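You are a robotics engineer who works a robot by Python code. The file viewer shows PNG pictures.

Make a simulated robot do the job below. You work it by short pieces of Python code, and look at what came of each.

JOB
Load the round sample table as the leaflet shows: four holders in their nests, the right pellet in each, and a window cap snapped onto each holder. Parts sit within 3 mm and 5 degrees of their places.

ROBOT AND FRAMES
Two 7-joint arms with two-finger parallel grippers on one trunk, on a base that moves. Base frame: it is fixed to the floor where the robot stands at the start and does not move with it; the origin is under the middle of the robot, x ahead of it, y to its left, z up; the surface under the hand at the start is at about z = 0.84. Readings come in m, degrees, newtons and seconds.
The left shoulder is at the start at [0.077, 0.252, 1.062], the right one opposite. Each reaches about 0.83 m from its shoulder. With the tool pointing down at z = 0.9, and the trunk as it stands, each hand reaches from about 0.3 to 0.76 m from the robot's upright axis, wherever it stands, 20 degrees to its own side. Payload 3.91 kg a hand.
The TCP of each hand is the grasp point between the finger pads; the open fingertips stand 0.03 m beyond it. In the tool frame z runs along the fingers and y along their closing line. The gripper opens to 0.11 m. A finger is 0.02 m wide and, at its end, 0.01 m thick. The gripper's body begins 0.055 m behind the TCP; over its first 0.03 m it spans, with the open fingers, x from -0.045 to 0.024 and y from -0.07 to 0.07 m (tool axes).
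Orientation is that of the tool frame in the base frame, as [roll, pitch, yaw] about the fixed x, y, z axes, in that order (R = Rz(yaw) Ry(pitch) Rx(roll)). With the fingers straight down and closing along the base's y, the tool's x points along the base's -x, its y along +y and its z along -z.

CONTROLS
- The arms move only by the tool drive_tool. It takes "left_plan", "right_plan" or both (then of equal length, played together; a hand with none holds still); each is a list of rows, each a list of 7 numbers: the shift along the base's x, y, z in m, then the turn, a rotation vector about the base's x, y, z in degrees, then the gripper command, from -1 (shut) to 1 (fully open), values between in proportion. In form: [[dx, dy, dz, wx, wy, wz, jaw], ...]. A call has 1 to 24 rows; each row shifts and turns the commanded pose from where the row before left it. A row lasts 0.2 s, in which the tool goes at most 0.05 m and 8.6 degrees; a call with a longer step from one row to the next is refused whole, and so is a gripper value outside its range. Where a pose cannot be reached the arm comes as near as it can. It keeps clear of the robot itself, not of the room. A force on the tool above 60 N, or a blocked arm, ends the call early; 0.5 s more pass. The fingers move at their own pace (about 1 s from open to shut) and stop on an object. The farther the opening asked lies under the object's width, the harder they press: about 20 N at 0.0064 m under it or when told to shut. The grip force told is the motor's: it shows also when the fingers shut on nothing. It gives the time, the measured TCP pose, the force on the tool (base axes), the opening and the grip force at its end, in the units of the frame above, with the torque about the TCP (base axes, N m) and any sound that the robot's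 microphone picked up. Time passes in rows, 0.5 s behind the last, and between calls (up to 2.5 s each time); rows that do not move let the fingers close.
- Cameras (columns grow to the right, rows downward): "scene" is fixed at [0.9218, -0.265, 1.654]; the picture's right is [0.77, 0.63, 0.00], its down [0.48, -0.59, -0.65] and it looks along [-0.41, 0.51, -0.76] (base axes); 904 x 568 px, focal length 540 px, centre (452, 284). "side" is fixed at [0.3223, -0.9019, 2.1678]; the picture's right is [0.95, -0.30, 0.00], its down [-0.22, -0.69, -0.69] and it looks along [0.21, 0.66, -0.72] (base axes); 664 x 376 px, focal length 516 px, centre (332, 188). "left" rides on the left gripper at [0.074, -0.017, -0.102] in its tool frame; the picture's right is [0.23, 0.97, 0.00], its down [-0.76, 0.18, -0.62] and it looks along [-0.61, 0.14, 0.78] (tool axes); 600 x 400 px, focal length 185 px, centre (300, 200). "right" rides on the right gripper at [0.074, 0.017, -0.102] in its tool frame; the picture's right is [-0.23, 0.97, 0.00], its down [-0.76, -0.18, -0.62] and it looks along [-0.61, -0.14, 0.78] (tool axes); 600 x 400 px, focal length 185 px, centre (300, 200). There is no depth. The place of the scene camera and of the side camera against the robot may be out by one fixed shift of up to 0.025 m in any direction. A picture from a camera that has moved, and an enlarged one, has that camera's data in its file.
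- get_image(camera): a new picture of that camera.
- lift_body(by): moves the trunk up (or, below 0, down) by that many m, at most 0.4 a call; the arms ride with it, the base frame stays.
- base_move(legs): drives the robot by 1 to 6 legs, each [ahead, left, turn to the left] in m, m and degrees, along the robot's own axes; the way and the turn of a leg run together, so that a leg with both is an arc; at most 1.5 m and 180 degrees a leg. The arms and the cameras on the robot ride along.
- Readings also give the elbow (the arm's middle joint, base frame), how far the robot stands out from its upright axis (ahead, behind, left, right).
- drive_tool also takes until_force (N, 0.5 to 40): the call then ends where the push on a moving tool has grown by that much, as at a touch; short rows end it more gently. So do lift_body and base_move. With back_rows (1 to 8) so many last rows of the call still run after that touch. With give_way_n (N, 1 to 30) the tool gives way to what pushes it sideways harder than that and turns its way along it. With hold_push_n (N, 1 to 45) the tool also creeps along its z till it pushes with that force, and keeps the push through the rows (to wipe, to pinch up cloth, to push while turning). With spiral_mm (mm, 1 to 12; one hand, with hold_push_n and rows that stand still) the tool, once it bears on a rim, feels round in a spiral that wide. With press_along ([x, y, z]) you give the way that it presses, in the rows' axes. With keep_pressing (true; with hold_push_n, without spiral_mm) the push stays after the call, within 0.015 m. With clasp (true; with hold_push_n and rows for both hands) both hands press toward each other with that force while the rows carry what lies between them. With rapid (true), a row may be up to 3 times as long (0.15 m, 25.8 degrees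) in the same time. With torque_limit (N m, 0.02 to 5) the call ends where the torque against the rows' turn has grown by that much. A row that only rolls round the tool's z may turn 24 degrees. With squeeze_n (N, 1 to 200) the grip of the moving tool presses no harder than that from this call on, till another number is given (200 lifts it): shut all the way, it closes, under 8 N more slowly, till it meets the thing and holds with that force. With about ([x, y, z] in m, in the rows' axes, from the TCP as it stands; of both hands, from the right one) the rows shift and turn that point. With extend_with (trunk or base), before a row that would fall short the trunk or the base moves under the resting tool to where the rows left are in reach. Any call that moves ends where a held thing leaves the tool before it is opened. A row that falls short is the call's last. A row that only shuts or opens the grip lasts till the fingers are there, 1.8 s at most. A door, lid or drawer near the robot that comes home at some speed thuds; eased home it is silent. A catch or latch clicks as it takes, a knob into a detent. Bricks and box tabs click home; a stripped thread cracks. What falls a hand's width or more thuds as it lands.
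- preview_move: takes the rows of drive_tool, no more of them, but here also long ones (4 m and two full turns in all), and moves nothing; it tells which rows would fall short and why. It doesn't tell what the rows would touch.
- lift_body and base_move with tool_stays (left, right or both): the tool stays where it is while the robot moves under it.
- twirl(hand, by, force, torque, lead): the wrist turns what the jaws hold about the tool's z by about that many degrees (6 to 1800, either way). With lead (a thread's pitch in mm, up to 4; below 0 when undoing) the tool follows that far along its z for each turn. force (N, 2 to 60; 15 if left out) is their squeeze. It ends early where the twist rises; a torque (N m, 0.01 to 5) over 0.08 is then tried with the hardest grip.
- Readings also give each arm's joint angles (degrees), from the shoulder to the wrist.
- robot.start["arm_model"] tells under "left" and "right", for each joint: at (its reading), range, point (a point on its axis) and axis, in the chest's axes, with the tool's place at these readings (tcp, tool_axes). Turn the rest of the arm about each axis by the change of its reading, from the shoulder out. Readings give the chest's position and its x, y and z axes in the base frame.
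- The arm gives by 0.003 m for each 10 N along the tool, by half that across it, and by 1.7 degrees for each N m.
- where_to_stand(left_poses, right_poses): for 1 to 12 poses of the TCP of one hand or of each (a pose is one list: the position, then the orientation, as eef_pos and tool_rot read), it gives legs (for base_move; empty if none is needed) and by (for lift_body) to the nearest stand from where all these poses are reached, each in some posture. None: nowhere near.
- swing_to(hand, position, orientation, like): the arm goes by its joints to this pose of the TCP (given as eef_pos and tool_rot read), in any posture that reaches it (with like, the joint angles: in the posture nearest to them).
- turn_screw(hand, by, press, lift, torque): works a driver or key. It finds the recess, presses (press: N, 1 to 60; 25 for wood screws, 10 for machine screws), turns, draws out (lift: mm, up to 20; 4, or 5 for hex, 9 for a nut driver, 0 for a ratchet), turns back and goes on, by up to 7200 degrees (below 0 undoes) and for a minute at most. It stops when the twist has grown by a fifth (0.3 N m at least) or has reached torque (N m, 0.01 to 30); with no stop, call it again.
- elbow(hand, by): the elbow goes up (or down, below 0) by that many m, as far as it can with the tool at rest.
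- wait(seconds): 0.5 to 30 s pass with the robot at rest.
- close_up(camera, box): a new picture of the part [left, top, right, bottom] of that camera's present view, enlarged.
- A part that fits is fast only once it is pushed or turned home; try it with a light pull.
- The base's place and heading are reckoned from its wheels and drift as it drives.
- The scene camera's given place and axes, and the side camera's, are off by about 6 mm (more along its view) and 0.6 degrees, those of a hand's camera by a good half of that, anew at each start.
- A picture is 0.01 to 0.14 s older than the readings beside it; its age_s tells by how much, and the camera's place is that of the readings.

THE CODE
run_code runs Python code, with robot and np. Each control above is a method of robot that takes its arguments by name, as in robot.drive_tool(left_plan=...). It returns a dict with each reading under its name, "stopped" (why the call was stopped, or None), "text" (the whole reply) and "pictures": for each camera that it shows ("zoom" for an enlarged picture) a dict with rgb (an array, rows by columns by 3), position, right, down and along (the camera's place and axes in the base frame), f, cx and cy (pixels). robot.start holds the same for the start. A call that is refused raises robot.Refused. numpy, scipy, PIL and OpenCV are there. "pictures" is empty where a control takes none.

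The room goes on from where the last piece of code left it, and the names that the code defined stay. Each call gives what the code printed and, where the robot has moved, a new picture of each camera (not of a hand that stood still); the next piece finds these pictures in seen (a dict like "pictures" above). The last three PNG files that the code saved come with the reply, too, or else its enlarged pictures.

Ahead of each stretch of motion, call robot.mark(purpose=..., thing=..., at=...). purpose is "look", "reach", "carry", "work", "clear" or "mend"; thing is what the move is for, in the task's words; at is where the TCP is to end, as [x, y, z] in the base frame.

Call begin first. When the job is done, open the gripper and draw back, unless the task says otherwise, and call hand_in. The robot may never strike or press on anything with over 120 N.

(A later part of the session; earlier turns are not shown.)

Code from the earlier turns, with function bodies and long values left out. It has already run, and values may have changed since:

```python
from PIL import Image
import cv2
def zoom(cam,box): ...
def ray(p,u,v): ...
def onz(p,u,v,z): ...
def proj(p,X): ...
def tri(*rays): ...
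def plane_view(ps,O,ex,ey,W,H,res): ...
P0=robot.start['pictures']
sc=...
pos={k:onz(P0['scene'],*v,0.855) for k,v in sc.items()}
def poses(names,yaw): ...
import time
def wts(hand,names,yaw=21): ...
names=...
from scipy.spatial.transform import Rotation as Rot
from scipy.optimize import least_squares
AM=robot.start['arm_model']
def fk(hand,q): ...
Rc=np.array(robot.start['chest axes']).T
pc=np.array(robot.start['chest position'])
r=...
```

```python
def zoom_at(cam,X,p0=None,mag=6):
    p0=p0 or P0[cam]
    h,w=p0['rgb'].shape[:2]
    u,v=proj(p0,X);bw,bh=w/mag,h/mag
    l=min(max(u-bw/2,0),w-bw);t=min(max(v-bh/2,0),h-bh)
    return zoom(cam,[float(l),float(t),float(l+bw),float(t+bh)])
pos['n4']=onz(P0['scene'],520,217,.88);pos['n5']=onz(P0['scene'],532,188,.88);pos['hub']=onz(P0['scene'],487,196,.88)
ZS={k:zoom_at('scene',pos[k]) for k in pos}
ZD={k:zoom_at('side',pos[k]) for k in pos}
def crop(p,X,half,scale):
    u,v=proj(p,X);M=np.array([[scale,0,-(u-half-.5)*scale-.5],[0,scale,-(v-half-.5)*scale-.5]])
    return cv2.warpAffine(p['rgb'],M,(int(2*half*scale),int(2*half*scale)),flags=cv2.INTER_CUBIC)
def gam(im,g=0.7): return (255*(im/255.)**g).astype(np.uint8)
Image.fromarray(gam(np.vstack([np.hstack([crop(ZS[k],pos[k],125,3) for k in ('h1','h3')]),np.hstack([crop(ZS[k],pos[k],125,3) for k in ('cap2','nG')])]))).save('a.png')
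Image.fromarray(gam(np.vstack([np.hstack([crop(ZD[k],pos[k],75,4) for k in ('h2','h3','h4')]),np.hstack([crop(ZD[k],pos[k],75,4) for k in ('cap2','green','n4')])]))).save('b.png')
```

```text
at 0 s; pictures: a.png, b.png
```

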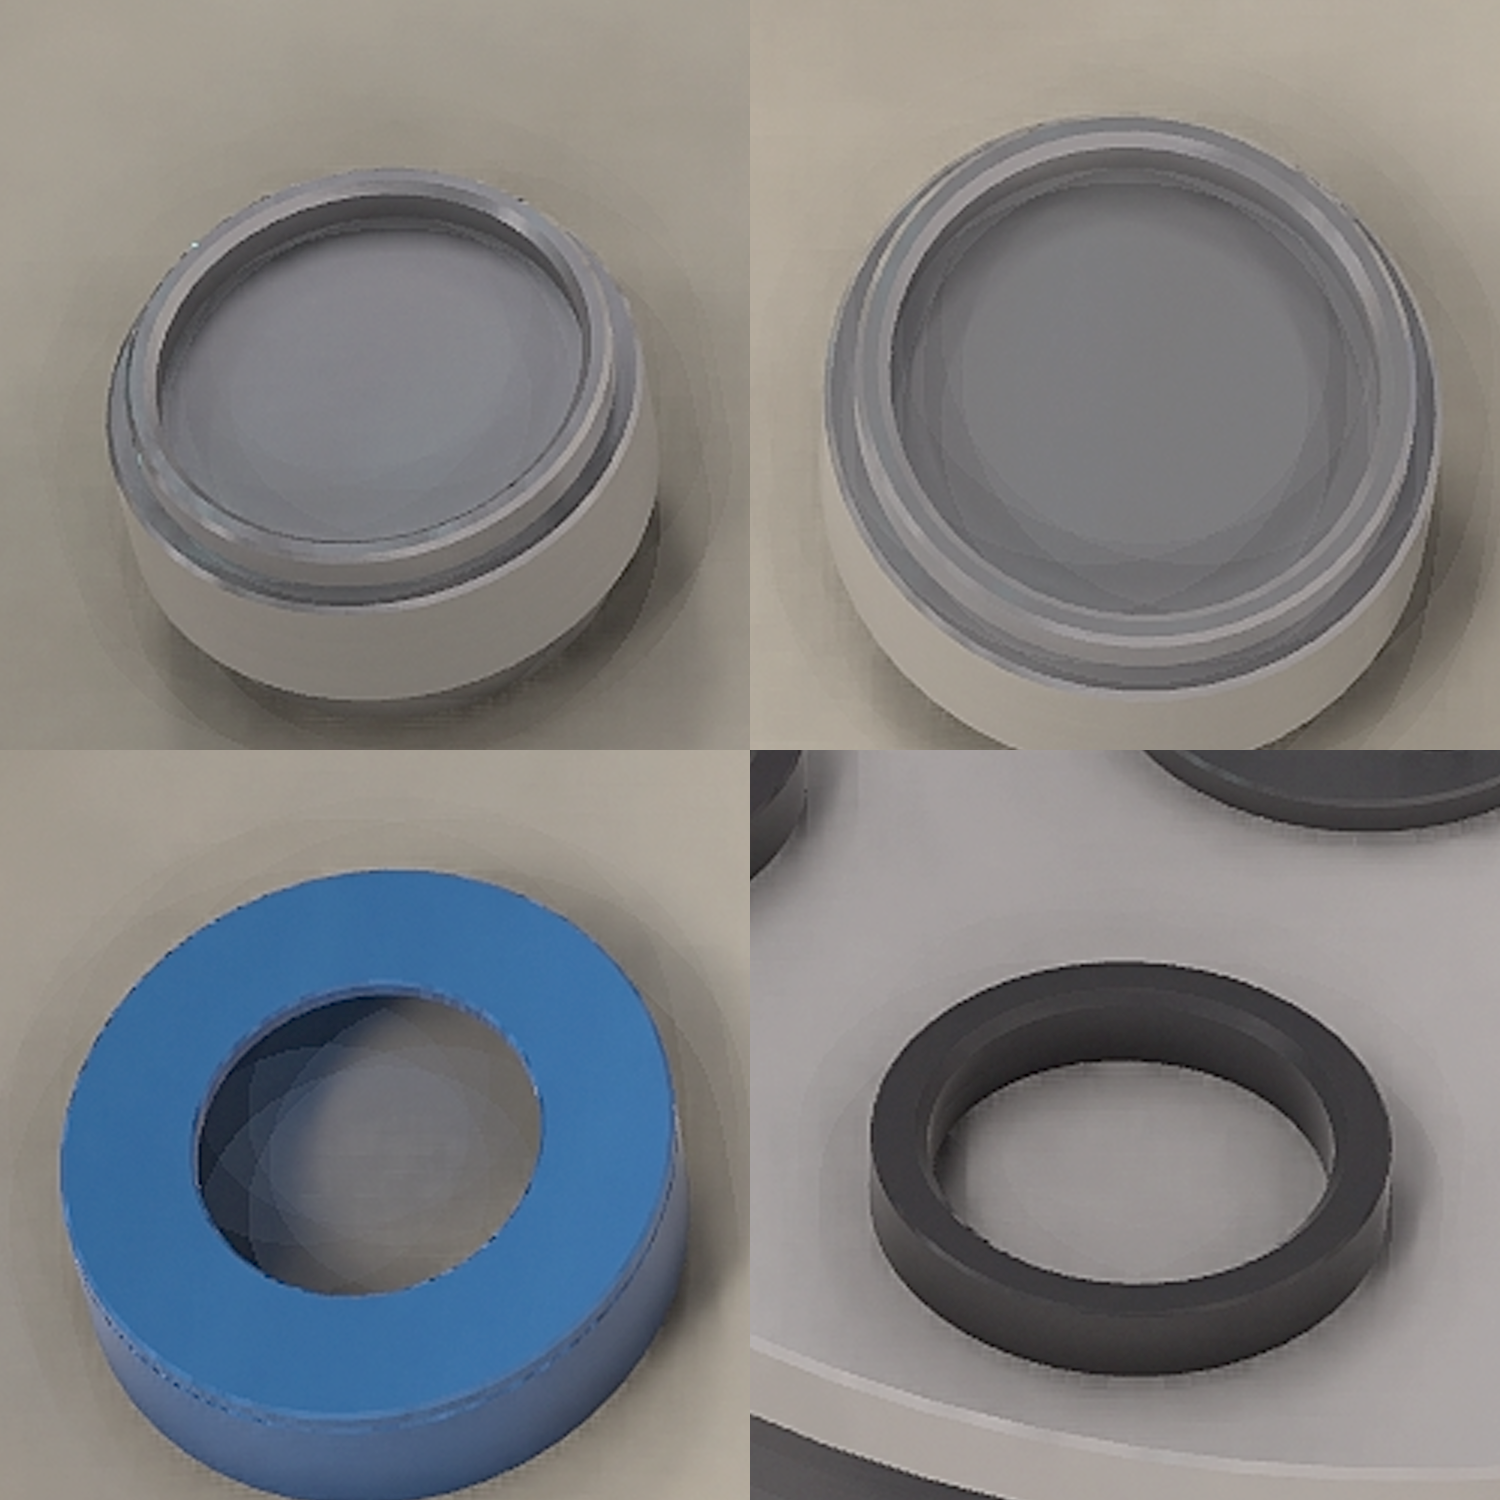

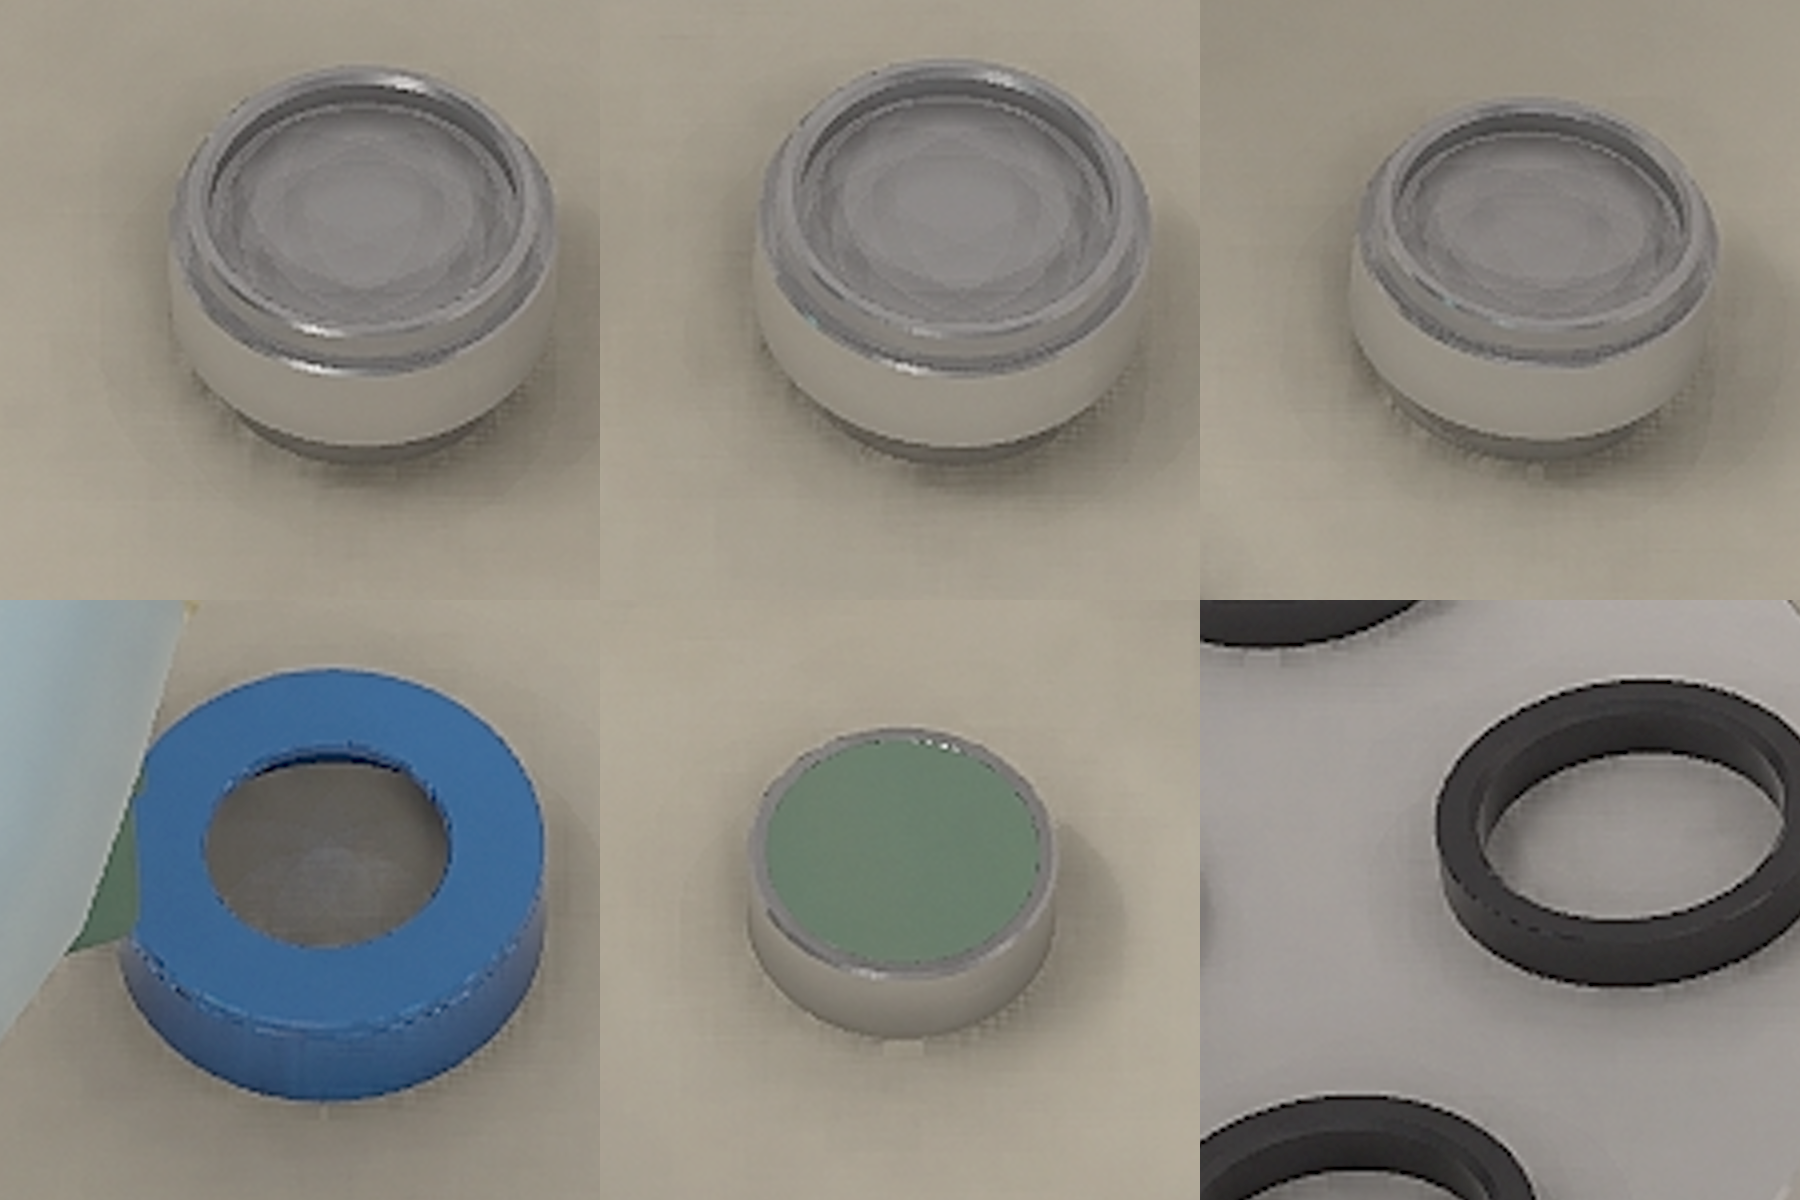

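```python
from scipy.ndimage import map_coordinates, gaussian_filter
def prep(p,s=1.0):
    if 'g' not in p:
        p['g']=np.stack([gaussian_filter(p['rgb'][...,c].astype(np.float32),s) for c in range(3)],-1)
    return p['g']
def samp(p,uv):
    g=prep(p)
    return np.stack([map_coordinates(g[...,c],[uv[...,1]-.5,uv[...,0]-.5],order=1,mode='nearest') for c in range(3)],-1)
def circ(c,r,th): return np.asarray(c)+np.stack([r*np.cos(th),r*np.sin(th),0*th],-1)
def arc(p,c,kind,n=48,half=75):
    a=np.arctan2(p['position'][1]-c[1],p['position'][0]-c[0])
    if kind=='full': return np.linspace(0,2*np.pi,n,endpoint=False)
    if kind=='far': a+=np.pi
    return a+np.radians(np.linspace(-half,half,n//2))
def edges(p,c,r,kind,win,n=48,thr=1.5,half=75,w=None):
    th=arc(p,c,kind,n,half);uv=proj(p,circ(c,r,th));t=proj(p,circ(c,r,th+1e-3))-uv
    nr=np.stack([t[:,1],-t[:,0]],-1);nr/=np.linalg.norm(nr,axis=1)[:,None]
    sg=np.sign(((uv-proj(p,c))*nr).sum(1));nr*=sg[:,None]
    s=np.arange(-win-1,win+1.01,.25)
    Q=uv[:,None]+s[None,:,None]*nr[:,None]
    I=samp(p,Q);D=(I[:,4:]-I[:,:-4]);s2=s[2:-2]
    G=np.linalg.norm(D,axis=-1) if w is None else D@np.asarray(w,float)
    i=G.argmax(1);ok=(G.max(1)>thr)&(i>0)&(i<len(s2)-1)
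    h,wd=p['rgb'].shape[:2];ok&=(uv[:,0]>3)&(uv[:,0]<wd-3)&(uv[:,1]>3)&(uv[:,1]<h-3)
    return (uv+s2[i][:,None]*nr)[ok]
def back(p,uv,z):
    d=np.array(p['along'])+np.outer((uv[:,0]-p['cx'])/p['f'],p['right'])+np.outer((uv[:,1]-p['cy'])/p['f'],p['down'])
    o=np.array(p['position']);return o+d*((z-o[2])/d[:,2])[:,None]
def cres(p,uv,c,r):
    # residual in pixels of edge points to circle
    X=back(p,uv,c[2]);th=np.arctan2(X[:,1]-c[1],X[:,0]-c[0])
    q=proj(p,circ(c,r,th));t=proj(p,circ(c,r,th+1e-3))-q
    nr=np.stack([t[:,1],-t[:,0]],-1);nr/=np.linalg.norm(nr,axis=1)[:,None]
    return ((uv-q)*nr).sum(1)
# models: (radius,height over base,arc,weights: outward colour change)
BL=[1,0,-1]
MOD={'pel':[[.018,.012,'full',None],[.020,.012,'far',None],[.020,0.,'near',None]],
 'cap':[[.0275,.016,'far',BL],[.0275,0.,'near',BL],[.014,.016,'near',[-1,0,1]]],
 'nest':[[.028,.008,'far',[1,1,1]],[.028,0.,'near',[1,1,1]],[.021,0.,'far',[-1,-1,-1]],[.021,.007,'near',[-1,-1,-1]]],
 'hol':[[.0205,.026,'far',[1,1,1]],[.026,.008,'near',[-1,-1,-1]],[.026,.020,'near',[1,1,1]],[.0235,.027,'far',None]]}
def typ(k): return 'cap' if k.startswith('cap') else 'nest' if k[0]=='n' else 'hol' if k[0]=='h' else 'pel'
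def draw(p,items,im=None):
    im=gam(p['rgb']).copy() if im is None else im
    for c,r,kind in items:
        th=arc(p,c,kind,72,90)
        for u,v in proj(p,circ(c,r,th)):
            if np.isfinite(u) and abs(u)<5000 and abs(v)<5000: cv2.circle(im,(int(u),int(v)),0,(255,0,0),-1)
    return im
def items(k,b,t=None): return [(np.array(b)+[0,0,h],r,kind) for r,h,kind,w in MOD[t or typ(k)]]
def fitobj(p,b,t,wins=(10,6,3),use=None,freez=False):
    b=np.array(b,float);M=MOD[t] if use is None else [MOD[t][i] for i in use]
    for win in wins:
        E=[edges(p,b+[0,0,h],r,kind,win,w=w) for r,h,kind,w in M]
        f=lambda x:np.concatenate([cres(p,e,np.array([x[0],x[1],(x[2] if freez else b[2])+m[1]]),m[0]) for e,m in zip(E,M) if len(e)])
        s=least_squares(f,b if freez else b[:2],loss='soft_l1',f_scale=.7,x_scale=.001);b[:len(s.x)]=s.x
    return b,float(np.median(np.abs(s.fun))),len(s.fun)
names=[k for k in pos if k!='hub']
B={}
ims=[]
for k in names:
    t=typ(k);zb=.872 if t=='nest' else .84;ht={'nest':.005,'pel':.012,'cap':.016,'hol':.027}[t]
    b=onz(P0['scene'],*proj(P0['scene'],pos[k]),zb+ht);b[2]=zb
    B[k],e,n=fitobj(ZS[k],b,t);print(k,B[k].round(4),round(e,2),n)
    ims.append(crop({**ZS[k],'rgb':draw(ZS[k],items(k,B[k]))},B[k]+[0,0,.01],130,1.4))
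ims+= [ims[0]*0]*(20-len(ims))
Image.fromarray(np.vstack([np.hstack(ims[i:i+5]) for i in range(0,20,5)])).save('a.png')
```

```text
red [0.3962 0.2505 0.84  ] 1.1 81
cap1 [0.513  0.2483 0.84  ] 1.5 65
yellow [0.601  0.3183 0.84  ] 1.09 94
h1 [0.4395 0.0579 0.84  ] 1.46 60
cream [0.5172 0.1005 0.84  ] 0.98 94
h2 [0.6403 0.1051 0.84  ] 1.17 68
black [0.7325 0.1431 0.84  ] 0.96 95
cap2 [ 0.5499 -0.0148  0.84  ] 1.15 49
green [ 0.6438 -0.0125  0.84  ] 1.1 89
h3 [0.7339 0.0389 0.84  ] 1.29 77
cap3 [0.8102 0.1728 0.84  ] 1.08 49
h4 [0.9099 0.2119 0.84  ] 0.99 69
cap4 [0.9019 0.0957 0.84  ] 1.33 48
nY [0.2949 0.5225 0.872 ] 1.39 67
nR [0.3312 0.4291 0.872 ] 1.35 68
nG [0.4308 0.4142 0.872 ] 1.38 65
nC [0.3586 0.6005 0.872 ] 1.84 68
n4 [0.4931 0.4905 0.872 ] 1.21 48
n5 [0.4577 0.5857 0.872 ] 1.53 63
at 0 s; pictures: a.png
```

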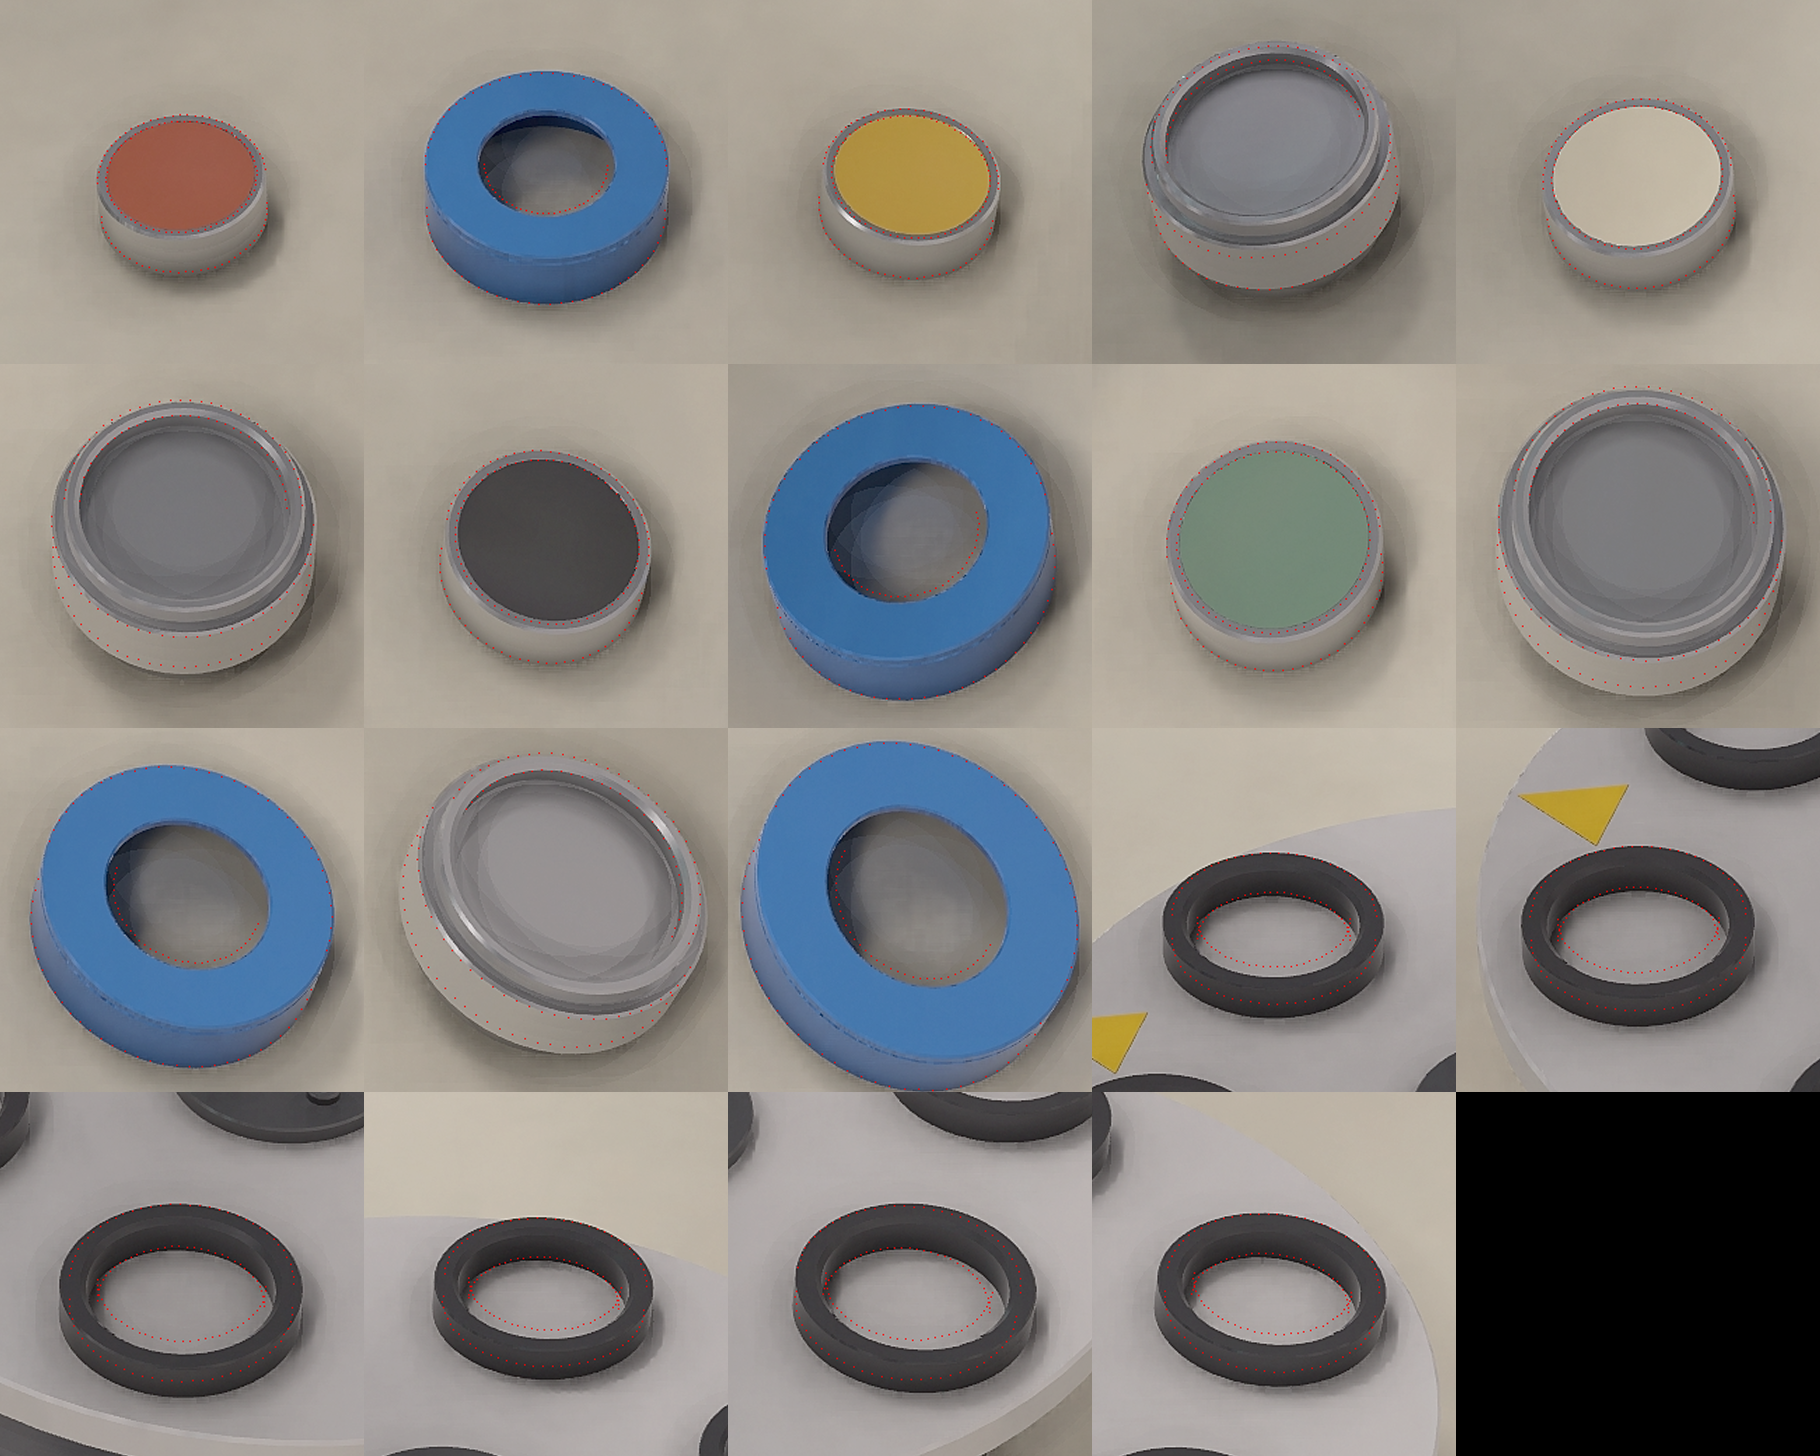

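```python
def fitdims(t,obs,wins=(12,8,4,3),fix=(0,),verbose=True):
    # obs: list of (picture, base); frees r,h of each circle (h of 'fix' is fixed) and xy of each base
    for win in wins:
        M=MOD[t];E=[[edges(p,b+[0,0,h],r,kind,win,w=w) for r,h,kind,w in M] for p,b in obs]
        x0=np.concatenate([[m[0] for m in M],[m[1] for m in M],*[b[:2] for p,b in obs]]);n=len(M)
        def f(x):
            o=[(x[n+i]-x0[n+i])*np.array([1e5 if i in fix else 1e2]) for i in range(n)]
            for j,(p,b) in enumerate(obs):
                for i in range(n):
                    if len(E[j][i]): o.append(cres(p,E[j][i],np.array([x[2*n+2*j],x[2*n+2*j+1],b[2]+x[n+i]]),x[i]))
            return np.concatenate(o)
        s=least_squares(f,x0,loss='soft_l1',f_scale=.5,x_scale=.001);x=s.x
        for i in range(n): M[i][0]=x[i];M[i][1]=x[n+i]
        for j,(p,b) in enumerate(obs): b[:2]=x[2*n+2*j:2*n+2*j+2]
    if verbose: print(t,[(round(m[0]*1e3,2),round(m[1]*1e3,2),m[2]) for m in MOD[t]],np.median(np.abs(s.fun)).round(2))
MOD['nest']=[[.028,.010,'far',[1,1,1]],[.028,0.,'near',[1,1,1]],[.0215,0.,'far',[-1,-1,-1]],[.0225,.010,'near',[-1,-1,-1]]]
MOD['hol']=[[.0205,.0285,'far',[1,1,1]],[.026,.008,'near',[-1,-1,-1]],[.026,.022,'near',[1,1,1]],[.023,.029,'far',[1,1,1]]]
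MOD['cap'][2][0]=.015
for k in names:
    if typ(k)=='nest': B[k][:2]+=np.array([.54,-.84])*.002
    if typ(k)=='hol': B[k][:2]+=np.array([.5,-.8])*.0012
for t,fx in (('pel',(2,)),('cap',(1,)),('nest',(1,2)),('hol',(1,))):
    fitdims(t,[(ZS[k],B[k]) for k in names if typ(k)==t],wins=(6,4,3),fix=fx)
def sheet(lst,half=130,scale=1.4,cols=5,fn='a.png'):
    ims=[crop({**p,'rgb':draw(p,items(k,b))},b+[0,0,.01],half,scale) for p,k,b in lst]
    ims+=[ims[0]*0]*(-len(ims)%cols)
    Image.fromarray(np.vstack([np.hstack(ims[i:i+cols]) for i in range(0,len(ims),cols)])).save(fn)
sheet([(ZS[k],k,B[k]) for k in ('h1','h2','h3','h4','nG','cap2')],scale=2.3,cols=3)
visL=['red','cap1','yellow','h1','cream','cap2','nY','nR','nG','nC','n5','black'];visR=['cap1','yellow','h1','cream','cap2','h2']
visD=['h2','h3','h4','green','black','cap3','cap4','cream','n4','n5','nG','nC','cap2']
ZL={k:zoom_at('left',B[k],mag=5) for k in visL};ZR={k:zoom_at('right',B[k],mag=5) for k in visR}
sheet([(ZL[k],k,B[k]) for k in visL]+[(ZR[k],k,B[k]) for k in visR],half=140,scale=1.07,cols=6,fn='b.png')
sheet([(ZD[k],k,B[k]) for k in visD],half=90,scale=2,cols=5,fn='c.png')
```

```text
pel [(np.float64(17.7), np.float64(13.75), 'full'), (np.float64(20.09), np.float64(11.89), 'far'), (np.float64(20.15), np.float64(-0.0), 'near')] 0.49
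cap [(np.float64(27.76), np.float64(16.24), 'far'), (np.float64(27.79), np.float64(-0.0), 'near'), (np.float64(15.7), np.float64(16.6), 'near')] 0.23
nest [(np.float64(30.19), np.float64(9.46), 'far'), (np.float64(30.12), np.float64(0.0), 'near'), (np.float64(23.33), np.float64(-0.0), 'far'), (np.float64(24.51), np.float64(9.48), 'near')] 0.22
hol [(np.float64(20.86), np.float64(27.53), 'far'), (np.float64(26.34), np.float64(8.0), 'near'), (np.float64(25.9), np.float64(23.88), 'near'), (np.float64(25.78), np.float64(23.76), 'far')] 0.26
at 0 s; pictures: a.png, b.png, c.png
```

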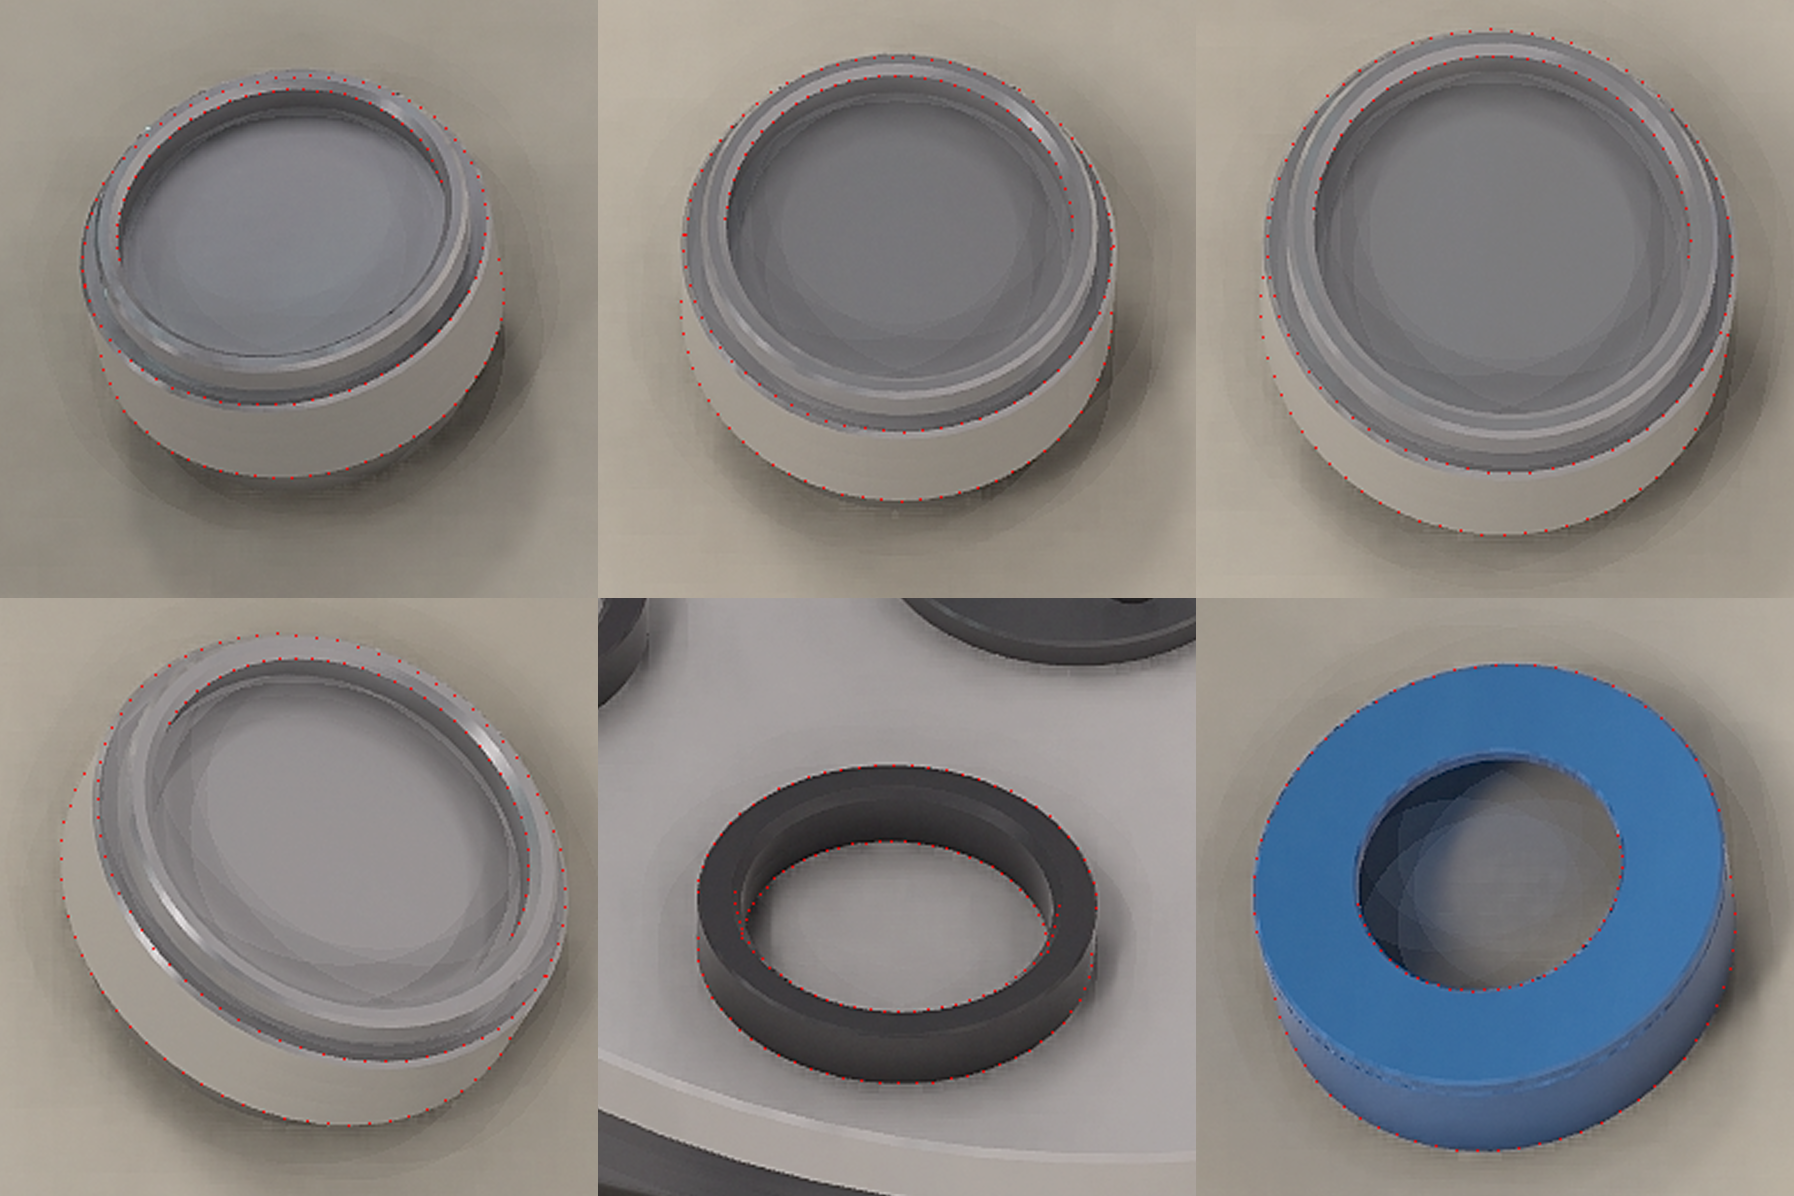

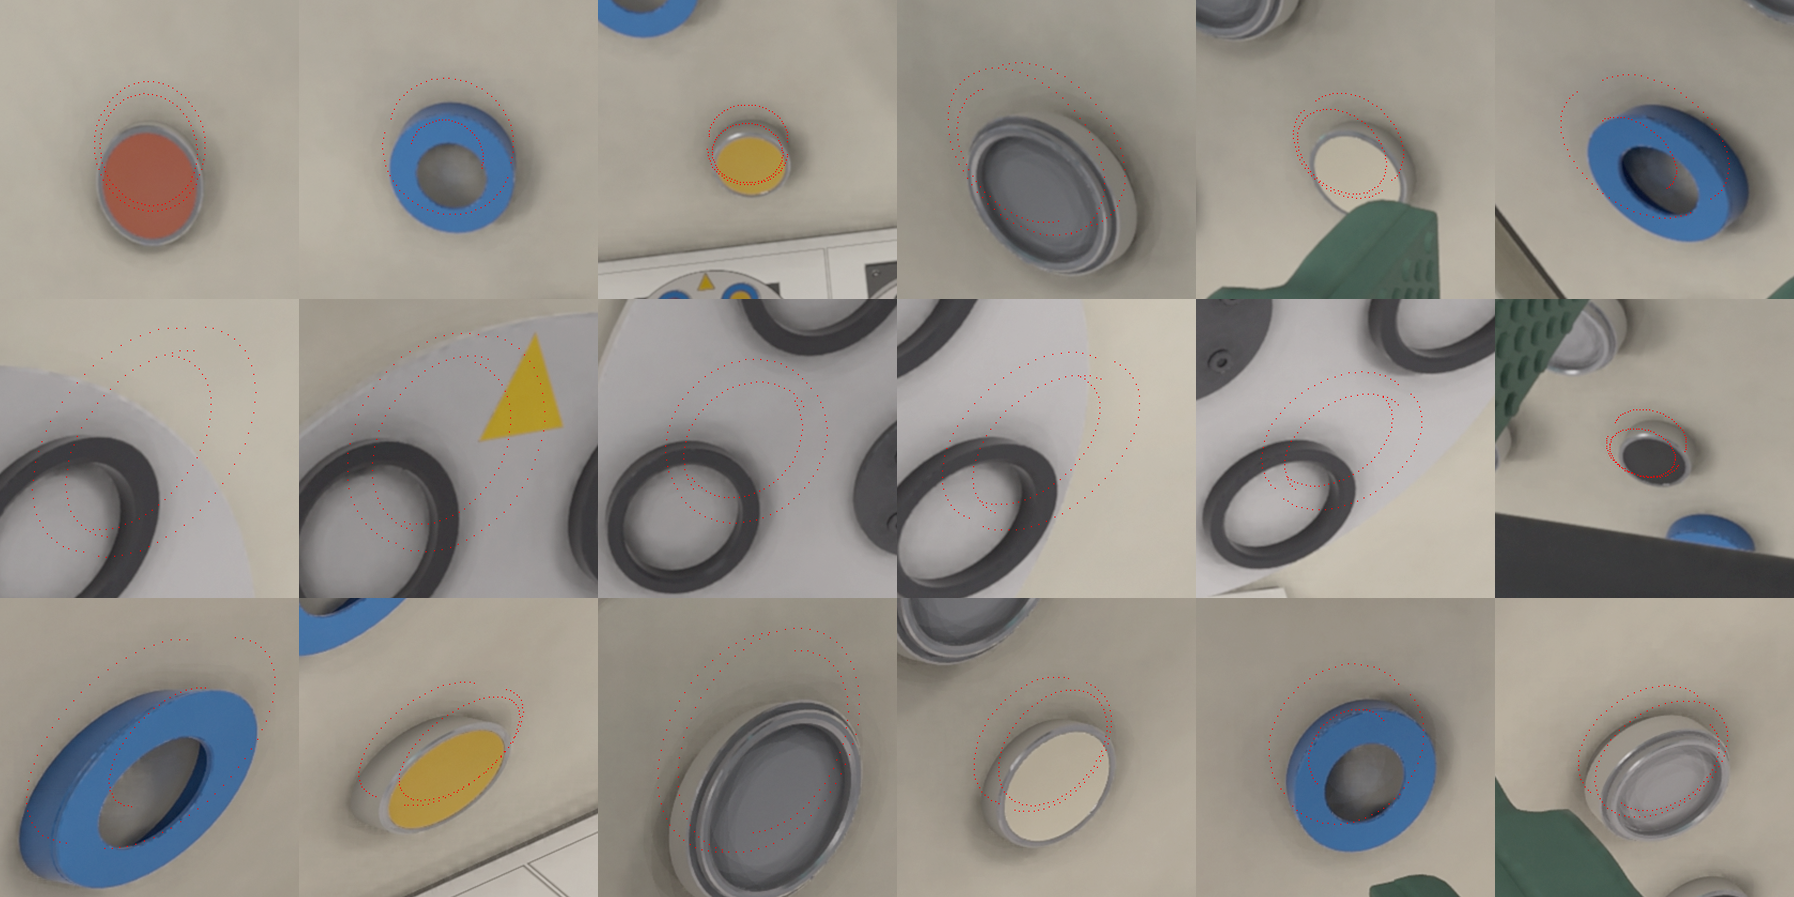

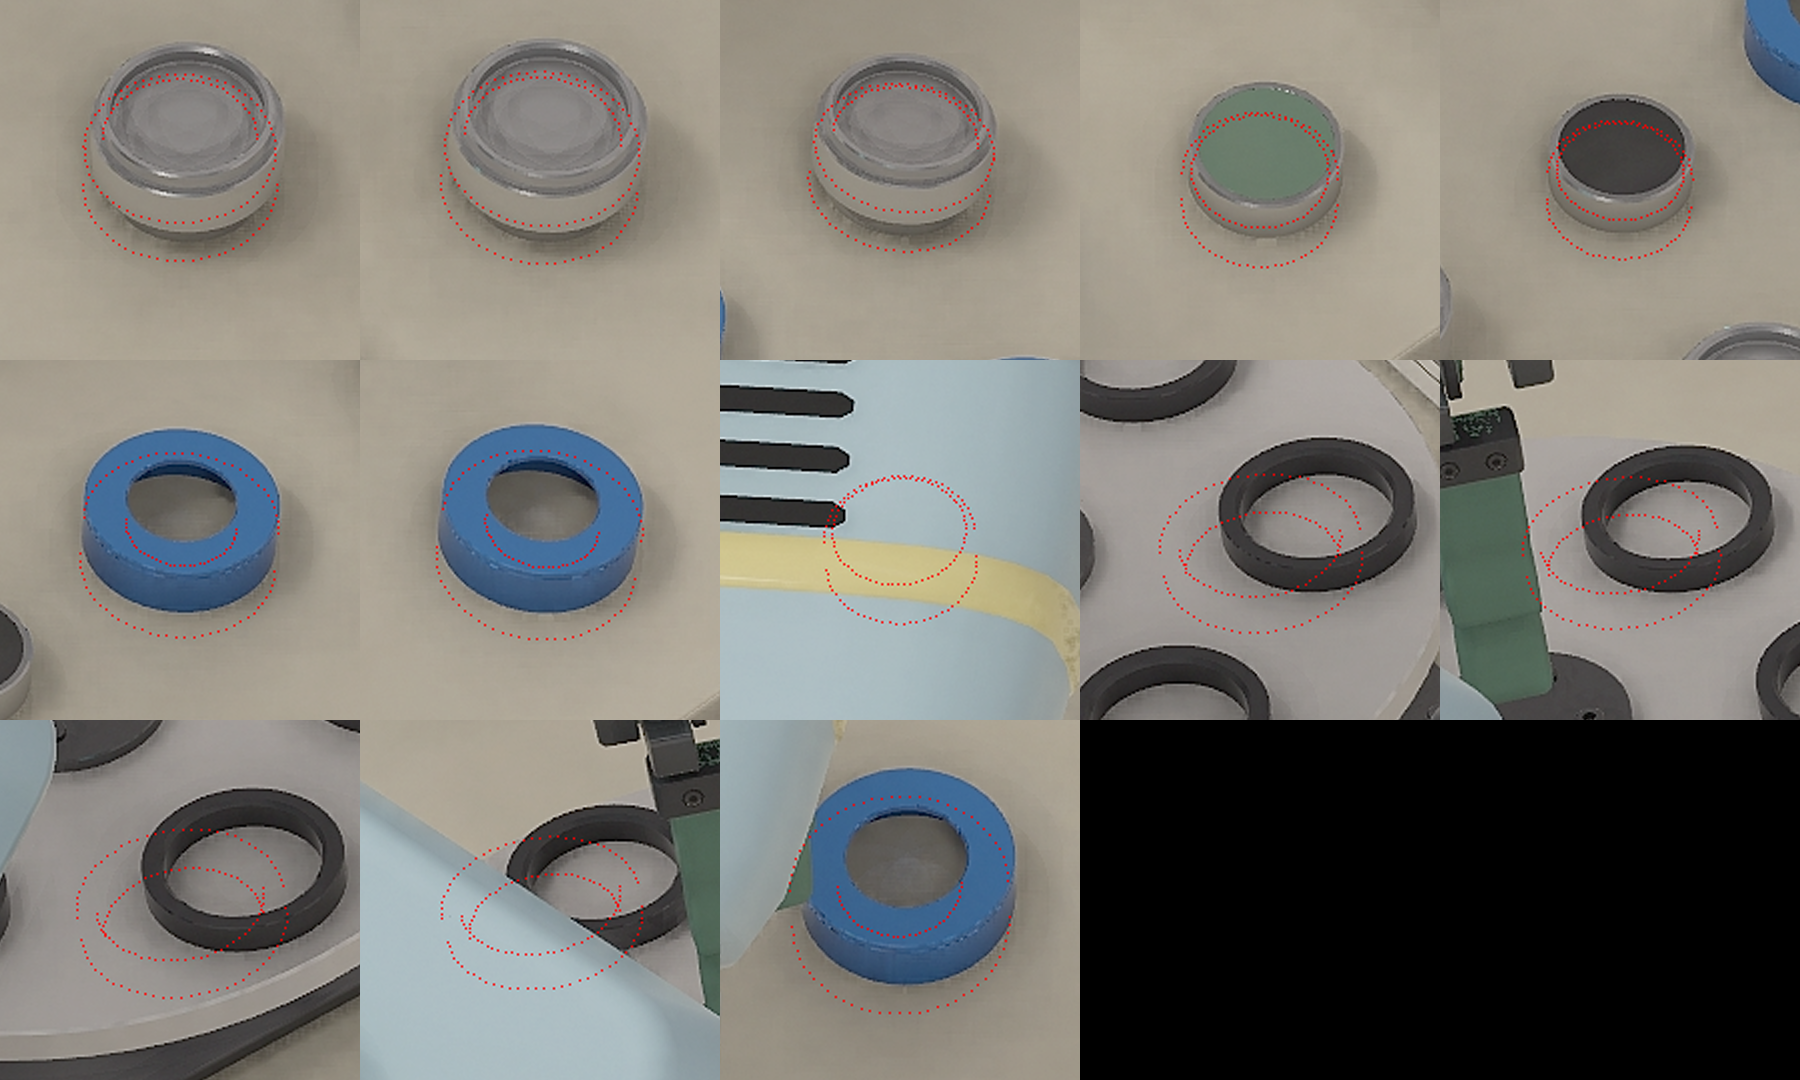

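```python
MOD['pel']=[[.0177,.0135,'full',None],[.020,.0125,'far',None],[.020,0.,'near',None]]
MOD['hol']=[[.0208,.0275,'far',[1,1,1]],[.0262,.008,'near',[-1,-1,-1]],[.0259,.0238,'near',[1,1,1]]]
def score(p,b,M,d=1.5):
    tot=0
    for r,h,kind,w in M:
        c=b+[0,0,h];th=arc(p,c,kind,32);uv=proj(p,circ(c,r,th));t=proj(p,circ(c,r,th+1e-3))-uv
        nr=np.stack([t[:,1],-t[:,0]],-1);nr/=np.linalg.norm(nr,axis=1)[:,None]
        nr*=np.sign(((uv-proj(p,c))*nr).sum(1))[:,None]
        D=samp(p,uv+d*nr)-samp(p,uv-d*nr)
        G=np.linalg.norm(D,axis=1) if w is None else D@np.array(w,float)/np.linalg.norm(w)
        tot+=np.sqrt(np.clip(G,0,60)).sum()
    return tot
def search(p,b,t,rad=.015,step=.001,use=None):
    M=MOD[t] if use is None else [MOD[t][i] for i in use]
    g=np.arange(-rad,rad+1e-6,step);b=np.array(b,float)
    pxmm=np.linalg.norm(proj(p,b+np.array(p['right'])*.001)-proj(p,b))
    best=max(((score(p,b+[x,y,0],M,max(1.5,pxmm*step*700)),x,y) for x in g for y in g))
    return b+[best[1],best[2],0]
def rez(p,b,z):
    o=np.array(p['position']);return o+(b-o)*(z-o[2])/(b[2]-o[2])
for k in names:
    if typ(k)=='nest': B[k]=rez(ZS[k],B[k],.905)
visL=['red','cap1','yellow','h1','cap2','nY','nR','nG','nC','n5','black'];visD=['h2','h3','h4','green','black','cap3','cap4','n4','n5','nG','cap2']
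OBS=[]
t0=time.time()
for cam,Z,vis in (('left',ZL,visL),('right',ZR,visR),('side',ZD,visD)):
    for k in vis:
        if typ(k)=='nest' : Z[k]=zoom_at(cam,B[k],mag=5 if cam!='side' else 6)
        b=search(Z[k],B[k]+([.01,0,0] if cam!='side' else [0,.008,0]),typ(k),rad=.015,step=.0015)
        b,e,n=fitobj(Z[k],b,typ(k),wins=(5,3,3));OBS.append([cam,Z[k],k,b]);print(cam,k,((b-B[k])*1e3).round(1),round(e,2),n)
print(time.time()-t0)
sheet([(p,k,b) for c,p,k,b in OBS],half=130,scale=1.1,cols=7)
```

```text
left red [11.6  2.4  0. ] 1.1 86
left cap1 [9.5 3.4 0. ] 0.73 69
left yellow [7.3 3.2 0. ] 0.78 77
left h1 [13.7  3.   0. ] 0.78 72
left cap2 [10.5  6.8  0. ] 1.2 72
left nY [7.3 3.2 0. ] 1.56 54
left nR [5.5 6.5 0. ] 0.68 75
left nG [1.1 7.  0. ] 1.26 58
left nC [5.5 1.5 0. ] 1.28 55
left n5 [2.4 0.8 0. ] 1.58 56
left black [5.5 6.5 0. ] 0.76 84
right cap1 [13.1  1.7  0. ] 1.26 72
right yellow [11.5  0.8  0. ] 1.02 89
right h1 [16.7  4.1  0. ] 0.96 72
right cream [13.4  3.7  0. ] 0.7 78
right cap2 [13.8  5.4  0. ] 0.87 70
right h2 [13.6  3.8  0. ] 0.52 72
side h2 [5.  8.8 0. ] 0.25 72
side h3 [5.2 9.1 0. ] 0.25 72
side h4 [4.5 9.5 0. ] 0.26 72
side green [4.4 7.9 0. ] 0.76 80
side black [3.3 8.1 0. ] 0.5 93
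side cap3 [3.5 8.6 0. ] 0.04 72
side cap4 [4.  8.8 0. ] 0.22 72
side n4 [-2.8  7.7  0. ] 1.48 96
side n5 [-3.5  8.2  0. ] 1.27 96
side nG [-2.9  7.   0. ] 1.47 95
side cap2 [4.2 7.9 0. ] 0.22 70
30.655696392059326
at 0 s; pictures: none, as the robot has not moved
```

```python
def camfix(p,c):
    # c: [tx,ty,tz,rx,ry,rz] in the camera's own axes (right,down,along)
    A=np.array([p['right'],p['down'],p['along']],float).T
    U,_,Vt=np.linalg.svd(A);A=U@Vt
    A2=A@Rot.from_rotvec(c[3:]).as_matrix()
    prep(p)
    q=dict(p);q['position']=np.array(p['position'])+A@c[:3];q['right'],q['down'],q['along']=A2.T
    return q
OBSa=OBS+[['scene',ZS[k],k,B[k].copy()] for k in names]
cams=['scene','side','left','right']
def getE(p,b,t,win=3): return [edges(p,b+[0,0,h],r,kind,win,w=w,n=32) for r,h,kind,w in MOD[t]]
EE=[getE(p,b,typ(k)) for c,p,k,b in OBSa]
types=['pel','cap','nest','hol']
def unpack(x):
    cc={c:x[6*i:6*i+6] for i,c in enumerate(cams)};o=24
    zb,zt=x[o:o+2];o+=2;sh=x[o:o+3];o+=3
    bb={k:np.array([x[o+2*i],x[o+2*i+1],zt if typ(k)=='nest' else zb]) for i,k in enumerate(names)};o+=2*len(names)
    dm={}
    for t in types:
        n=len(MOD[t]);dm[t]=x[o:o+2*n].reshape(n,2);o+=2*n
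    return cc,bb,dm,sh
x0=np.concatenate([np.zeros(24),[.84,.905],np.zeros(3),*[B[k][:2] for k in names],*[np.array([m[:2] for m in MOD[t]],float).ravel() for t in types]])
FIX={'pel':(2,),'cap':(1,),'nest':(1,2),'hol':(1,)}
def resid(x):
    cc,bb,dm,sh=unpack(x);o=[]
    for (c,p,k,b),E in zip(OBSa,EE):
        q=camfix(p,cc[c]);t=typ(k)
        for i,e in enumerate(E):
            if len(e): o.append(cres(q,e,bb[k]+[0,0,dm[t][i][1]],dm[t][i][0])*.5)
    return np.concatenate(o)
def prior(x):
    cc,bb,dm,sh=unpack(x);o=[sh/.012]
    for c in cams:
        if c in('scene','side'):
            A=np.array([P0[c][a] for a in('right','down','along')]).T
            o+=[(cc[c][:3]-A.T@sh)/np.array([.004,.004,.007]),cc[c][3:]/np.radians(.4)]
        else: o+=[cc[c][:3]/.002,cc[c][3:]/np.radians(.25)]
    for t in types:
        for i in FIX[t]: o.append([(dm[t][i][1]-MOD[t][i][1])/1e-5])
    return np.concatenate(o)
def rob(r,s=.4): return np.sign(r)*np.sqrt(2*s*s*(np.sqrt(1+(r/s)**2)-1))
t0=time.time()
s=least_squares(lambda x:np.concatenate([rob(resid(x)),prior(x)]),x0,x_scale=.001,max_nfev=15)
cc,bb,dm,sh=unpack(s.x);print(time.time()-t0,np.median(np.abs(resid(s.x)))*2,sh)
for c in cams: print(c,(cc[c][:3]*1e3).round(1),np.degrees(cc[c][3:]).round(2))
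for k in names: print(k,bb[k].round(4))
for t in types: print(t,(dm[t]*1e3).round(2).tolist())
print(prior(s.x).round(1))
```

```text
57.79226303100586 0.3524592819305199 [ 0.00976384  0.00462092 -0.0100904 ]
scene [11.6  7.2  5.6] [ 0.08  0.08 -0.21]
side [ 9.   3.6 15.6] [0.04 0.04 0.01]
left [-0.1 -0.3  0.9] [-0.45 -0.08  0.01]
right [-0.2  0.3 -1.3] [-0.08 -0.03  0.03]
red [0.4117 0.253  0.8391]
cap1 [0.5268 0.2521 0.8391]
yellow [0.6143 0.3213 0.8391]
h1 [0.4562 0.0621 0.8391]
cream [0.5322 0.1044 0.8391]
h2 [0.6552 0.1081 0.8391]
black [0.7451 0.1476 0.8391]
cap2 [ 0.5644 -0.0093  0.8391]
green [ 0.6576 -0.0068  0.8391]
h3 [0.7479 0.0427 0.8391]
cap3 [0.8218 0.1776 0.8391]
h4 [0.9209 0.2144 0.8391]
cap4 [0.9129 0.1013 0.8391]
nY [0.3328 0.4946 0.896 ]
nR [0.3677 0.4056 0.896 ]
nG [0.4628 0.3913 0.896 ]
nC [0.3927 0.57   0.896 ]
n4 [0.5229 0.4664 0.896 ]
n5 [0.4878 0.556  0.896 ]
pel [[17.56, 13.0], [19.71, 12.26], [20.16, -0.0]]
cap [[27.48, 15.76], [27.67, -0.0], [15.59, 16.07]]
nest [[30.32, 7.85], [29.25, 0.0], [22.56, -0.0], [23.92, 9.31]]
hol [[20.58, 29.06], [25.39, 8.0], [25.42, 24.82]]
[ 0.8  0.4 -0.8  0.3 -0.3 -0.   0.2  0.2 -0.5  0.3  0.5  0.5  0.1  0.1
  0.  -0.1 -0.1  0.4 -1.8 -0.3  0.1 -0.1  0.1 -0.6 -0.3 -0.1  0.1 -0.1
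 -0.   0.1 -0.1  0.1]
at 0 s; pictures: none, as the robot has not moved
```

```python
MOD['nest']=[[.0293,.0092,'far',[1,1,1]],[.0293,0.,'near',[1,1,1]],[.0226,0.,'far',[-1,-1,-1]],[.0238,.0092,'near',[-1,-1,-1]]]
MOD['hol']=[[.0206,.0285,'far',[1,1,1]],[.026,.008,'near',[-1,-1,-1]],[.0255,.0243,'near',[1,1,1]]]
MOD['pel']=[[.0176,.013,'full',None],[.0198,.0123,'far',None],[.020,0.,'near',None]]
MOD['cap']=[[.0275,.016,'far',BL],[.0276,0.,'near',BL],[.0156,.016,'near',[-1,0,1]]]
EE=[getE(camfix(p,cc[c]),bb[k],typ(k),3) for c,p,k,b in OBSa]
x1=s.x.copy();x1[-sum(2*len(MOD[t]) for t in types):]=np.concatenate([np.array([m[:2] for m in MOD[t]],float).ravel() for t in types])
s=least_squares(lambda x:np.concatenate([rob(resid(x)),prior(x)]),x1,x_scale=.001,max_nfev=8)
cc,bb,dm,sh=unpack(s.x);print(np.median(np.abs(resid(s.x)))*2,sh)
for c in cams: print(c,(cc[c][:3]*1e3).round(1),np.degrees(cc[c][3:]).round(2))
for k in names: print(k,bb[k].round(4))
for t in types: print(t,(dm[t]*1e3).round(2).tolist())
N=np.array([bb[k] for k in ('nY','nR','nG','n4','n5','nC')]);print(N.mean(0),np.linalg.norm(N-N.mean(0),axis=1),np.linalg.norm(N-np.roll(N,1,0),axis=1))
sheet([(camfix(p,cc[c]),k,bb[k]) for c,p,k,b in OBS],half=130,scale=1.0,cols=7,fn='d.png')
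```

```text
0.24702614706227558 [ 0.01022713  0.00300513 -0.01235943]
scene [10.3  9.2  6.9] [ 0.19  0.1  -0.24]
side [10.9  6.5 17.6] [ 0.11 -0.05  0.04]
left [0.4 0.  0.9] [-0.33 -0.17  0.02]
right [-0.7  0.2 -1.2] [-0.02 -0.01  0.01]
red [0.411  0.2525 0.8391]
cap1 [0.526  0.2516 0.8391]
yellow [0.6133 0.3207 0.8391]
h1 [0.4556 0.0617 0.8391]
cream [0.5314 0.104  0.8391]
h2 [0.6544 0.1076 0.8391]
black [0.7441 0.147  0.8391]
cap2 [ 0.5638 -0.0097  0.8391]
green [ 0.6568 -0.0072  0.8391]
h3 [0.7469 0.0423 0.8391]
cap3 [0.8207 0.1771 0.8391]
h4 [0.9195 0.2138 0.8391]
cap4 [0.9116 0.1007 0.8391]
nY [0.3318 0.4939 0.8963]
nR [0.3671 0.4044 0.8963]
nG [0.4623 0.3902 0.8963]
nC [0.3917 0.5693 0.8963]
n4 [0.5221 0.4655 0.8963]
n5 [0.4869 0.5551 0.8963]
pel [[17.52, 12.94], [19.7, 12.26], [20.1, -0.0]]
cap [[27.44, 15.76], [27.63, -0.0], [15.53, 15.94]]
nest [[28.85, 9.33], [28.87, 0.0], [22.6, -0.0], [22.9, 8.4]]
hol [[20.57, 28.91], [25.36, 8.0], [25.4, 24.7]]
[0.42697608 0.47974402 0.89628997] [0.09622244 0.09627511 0.09621124 0.09622739 0.09629156 0.09625492] [0.09625453 0.09625256 0.09623541 0.09617075 0.096319   0.09625048]
at 0 s; pictures: d.png
```

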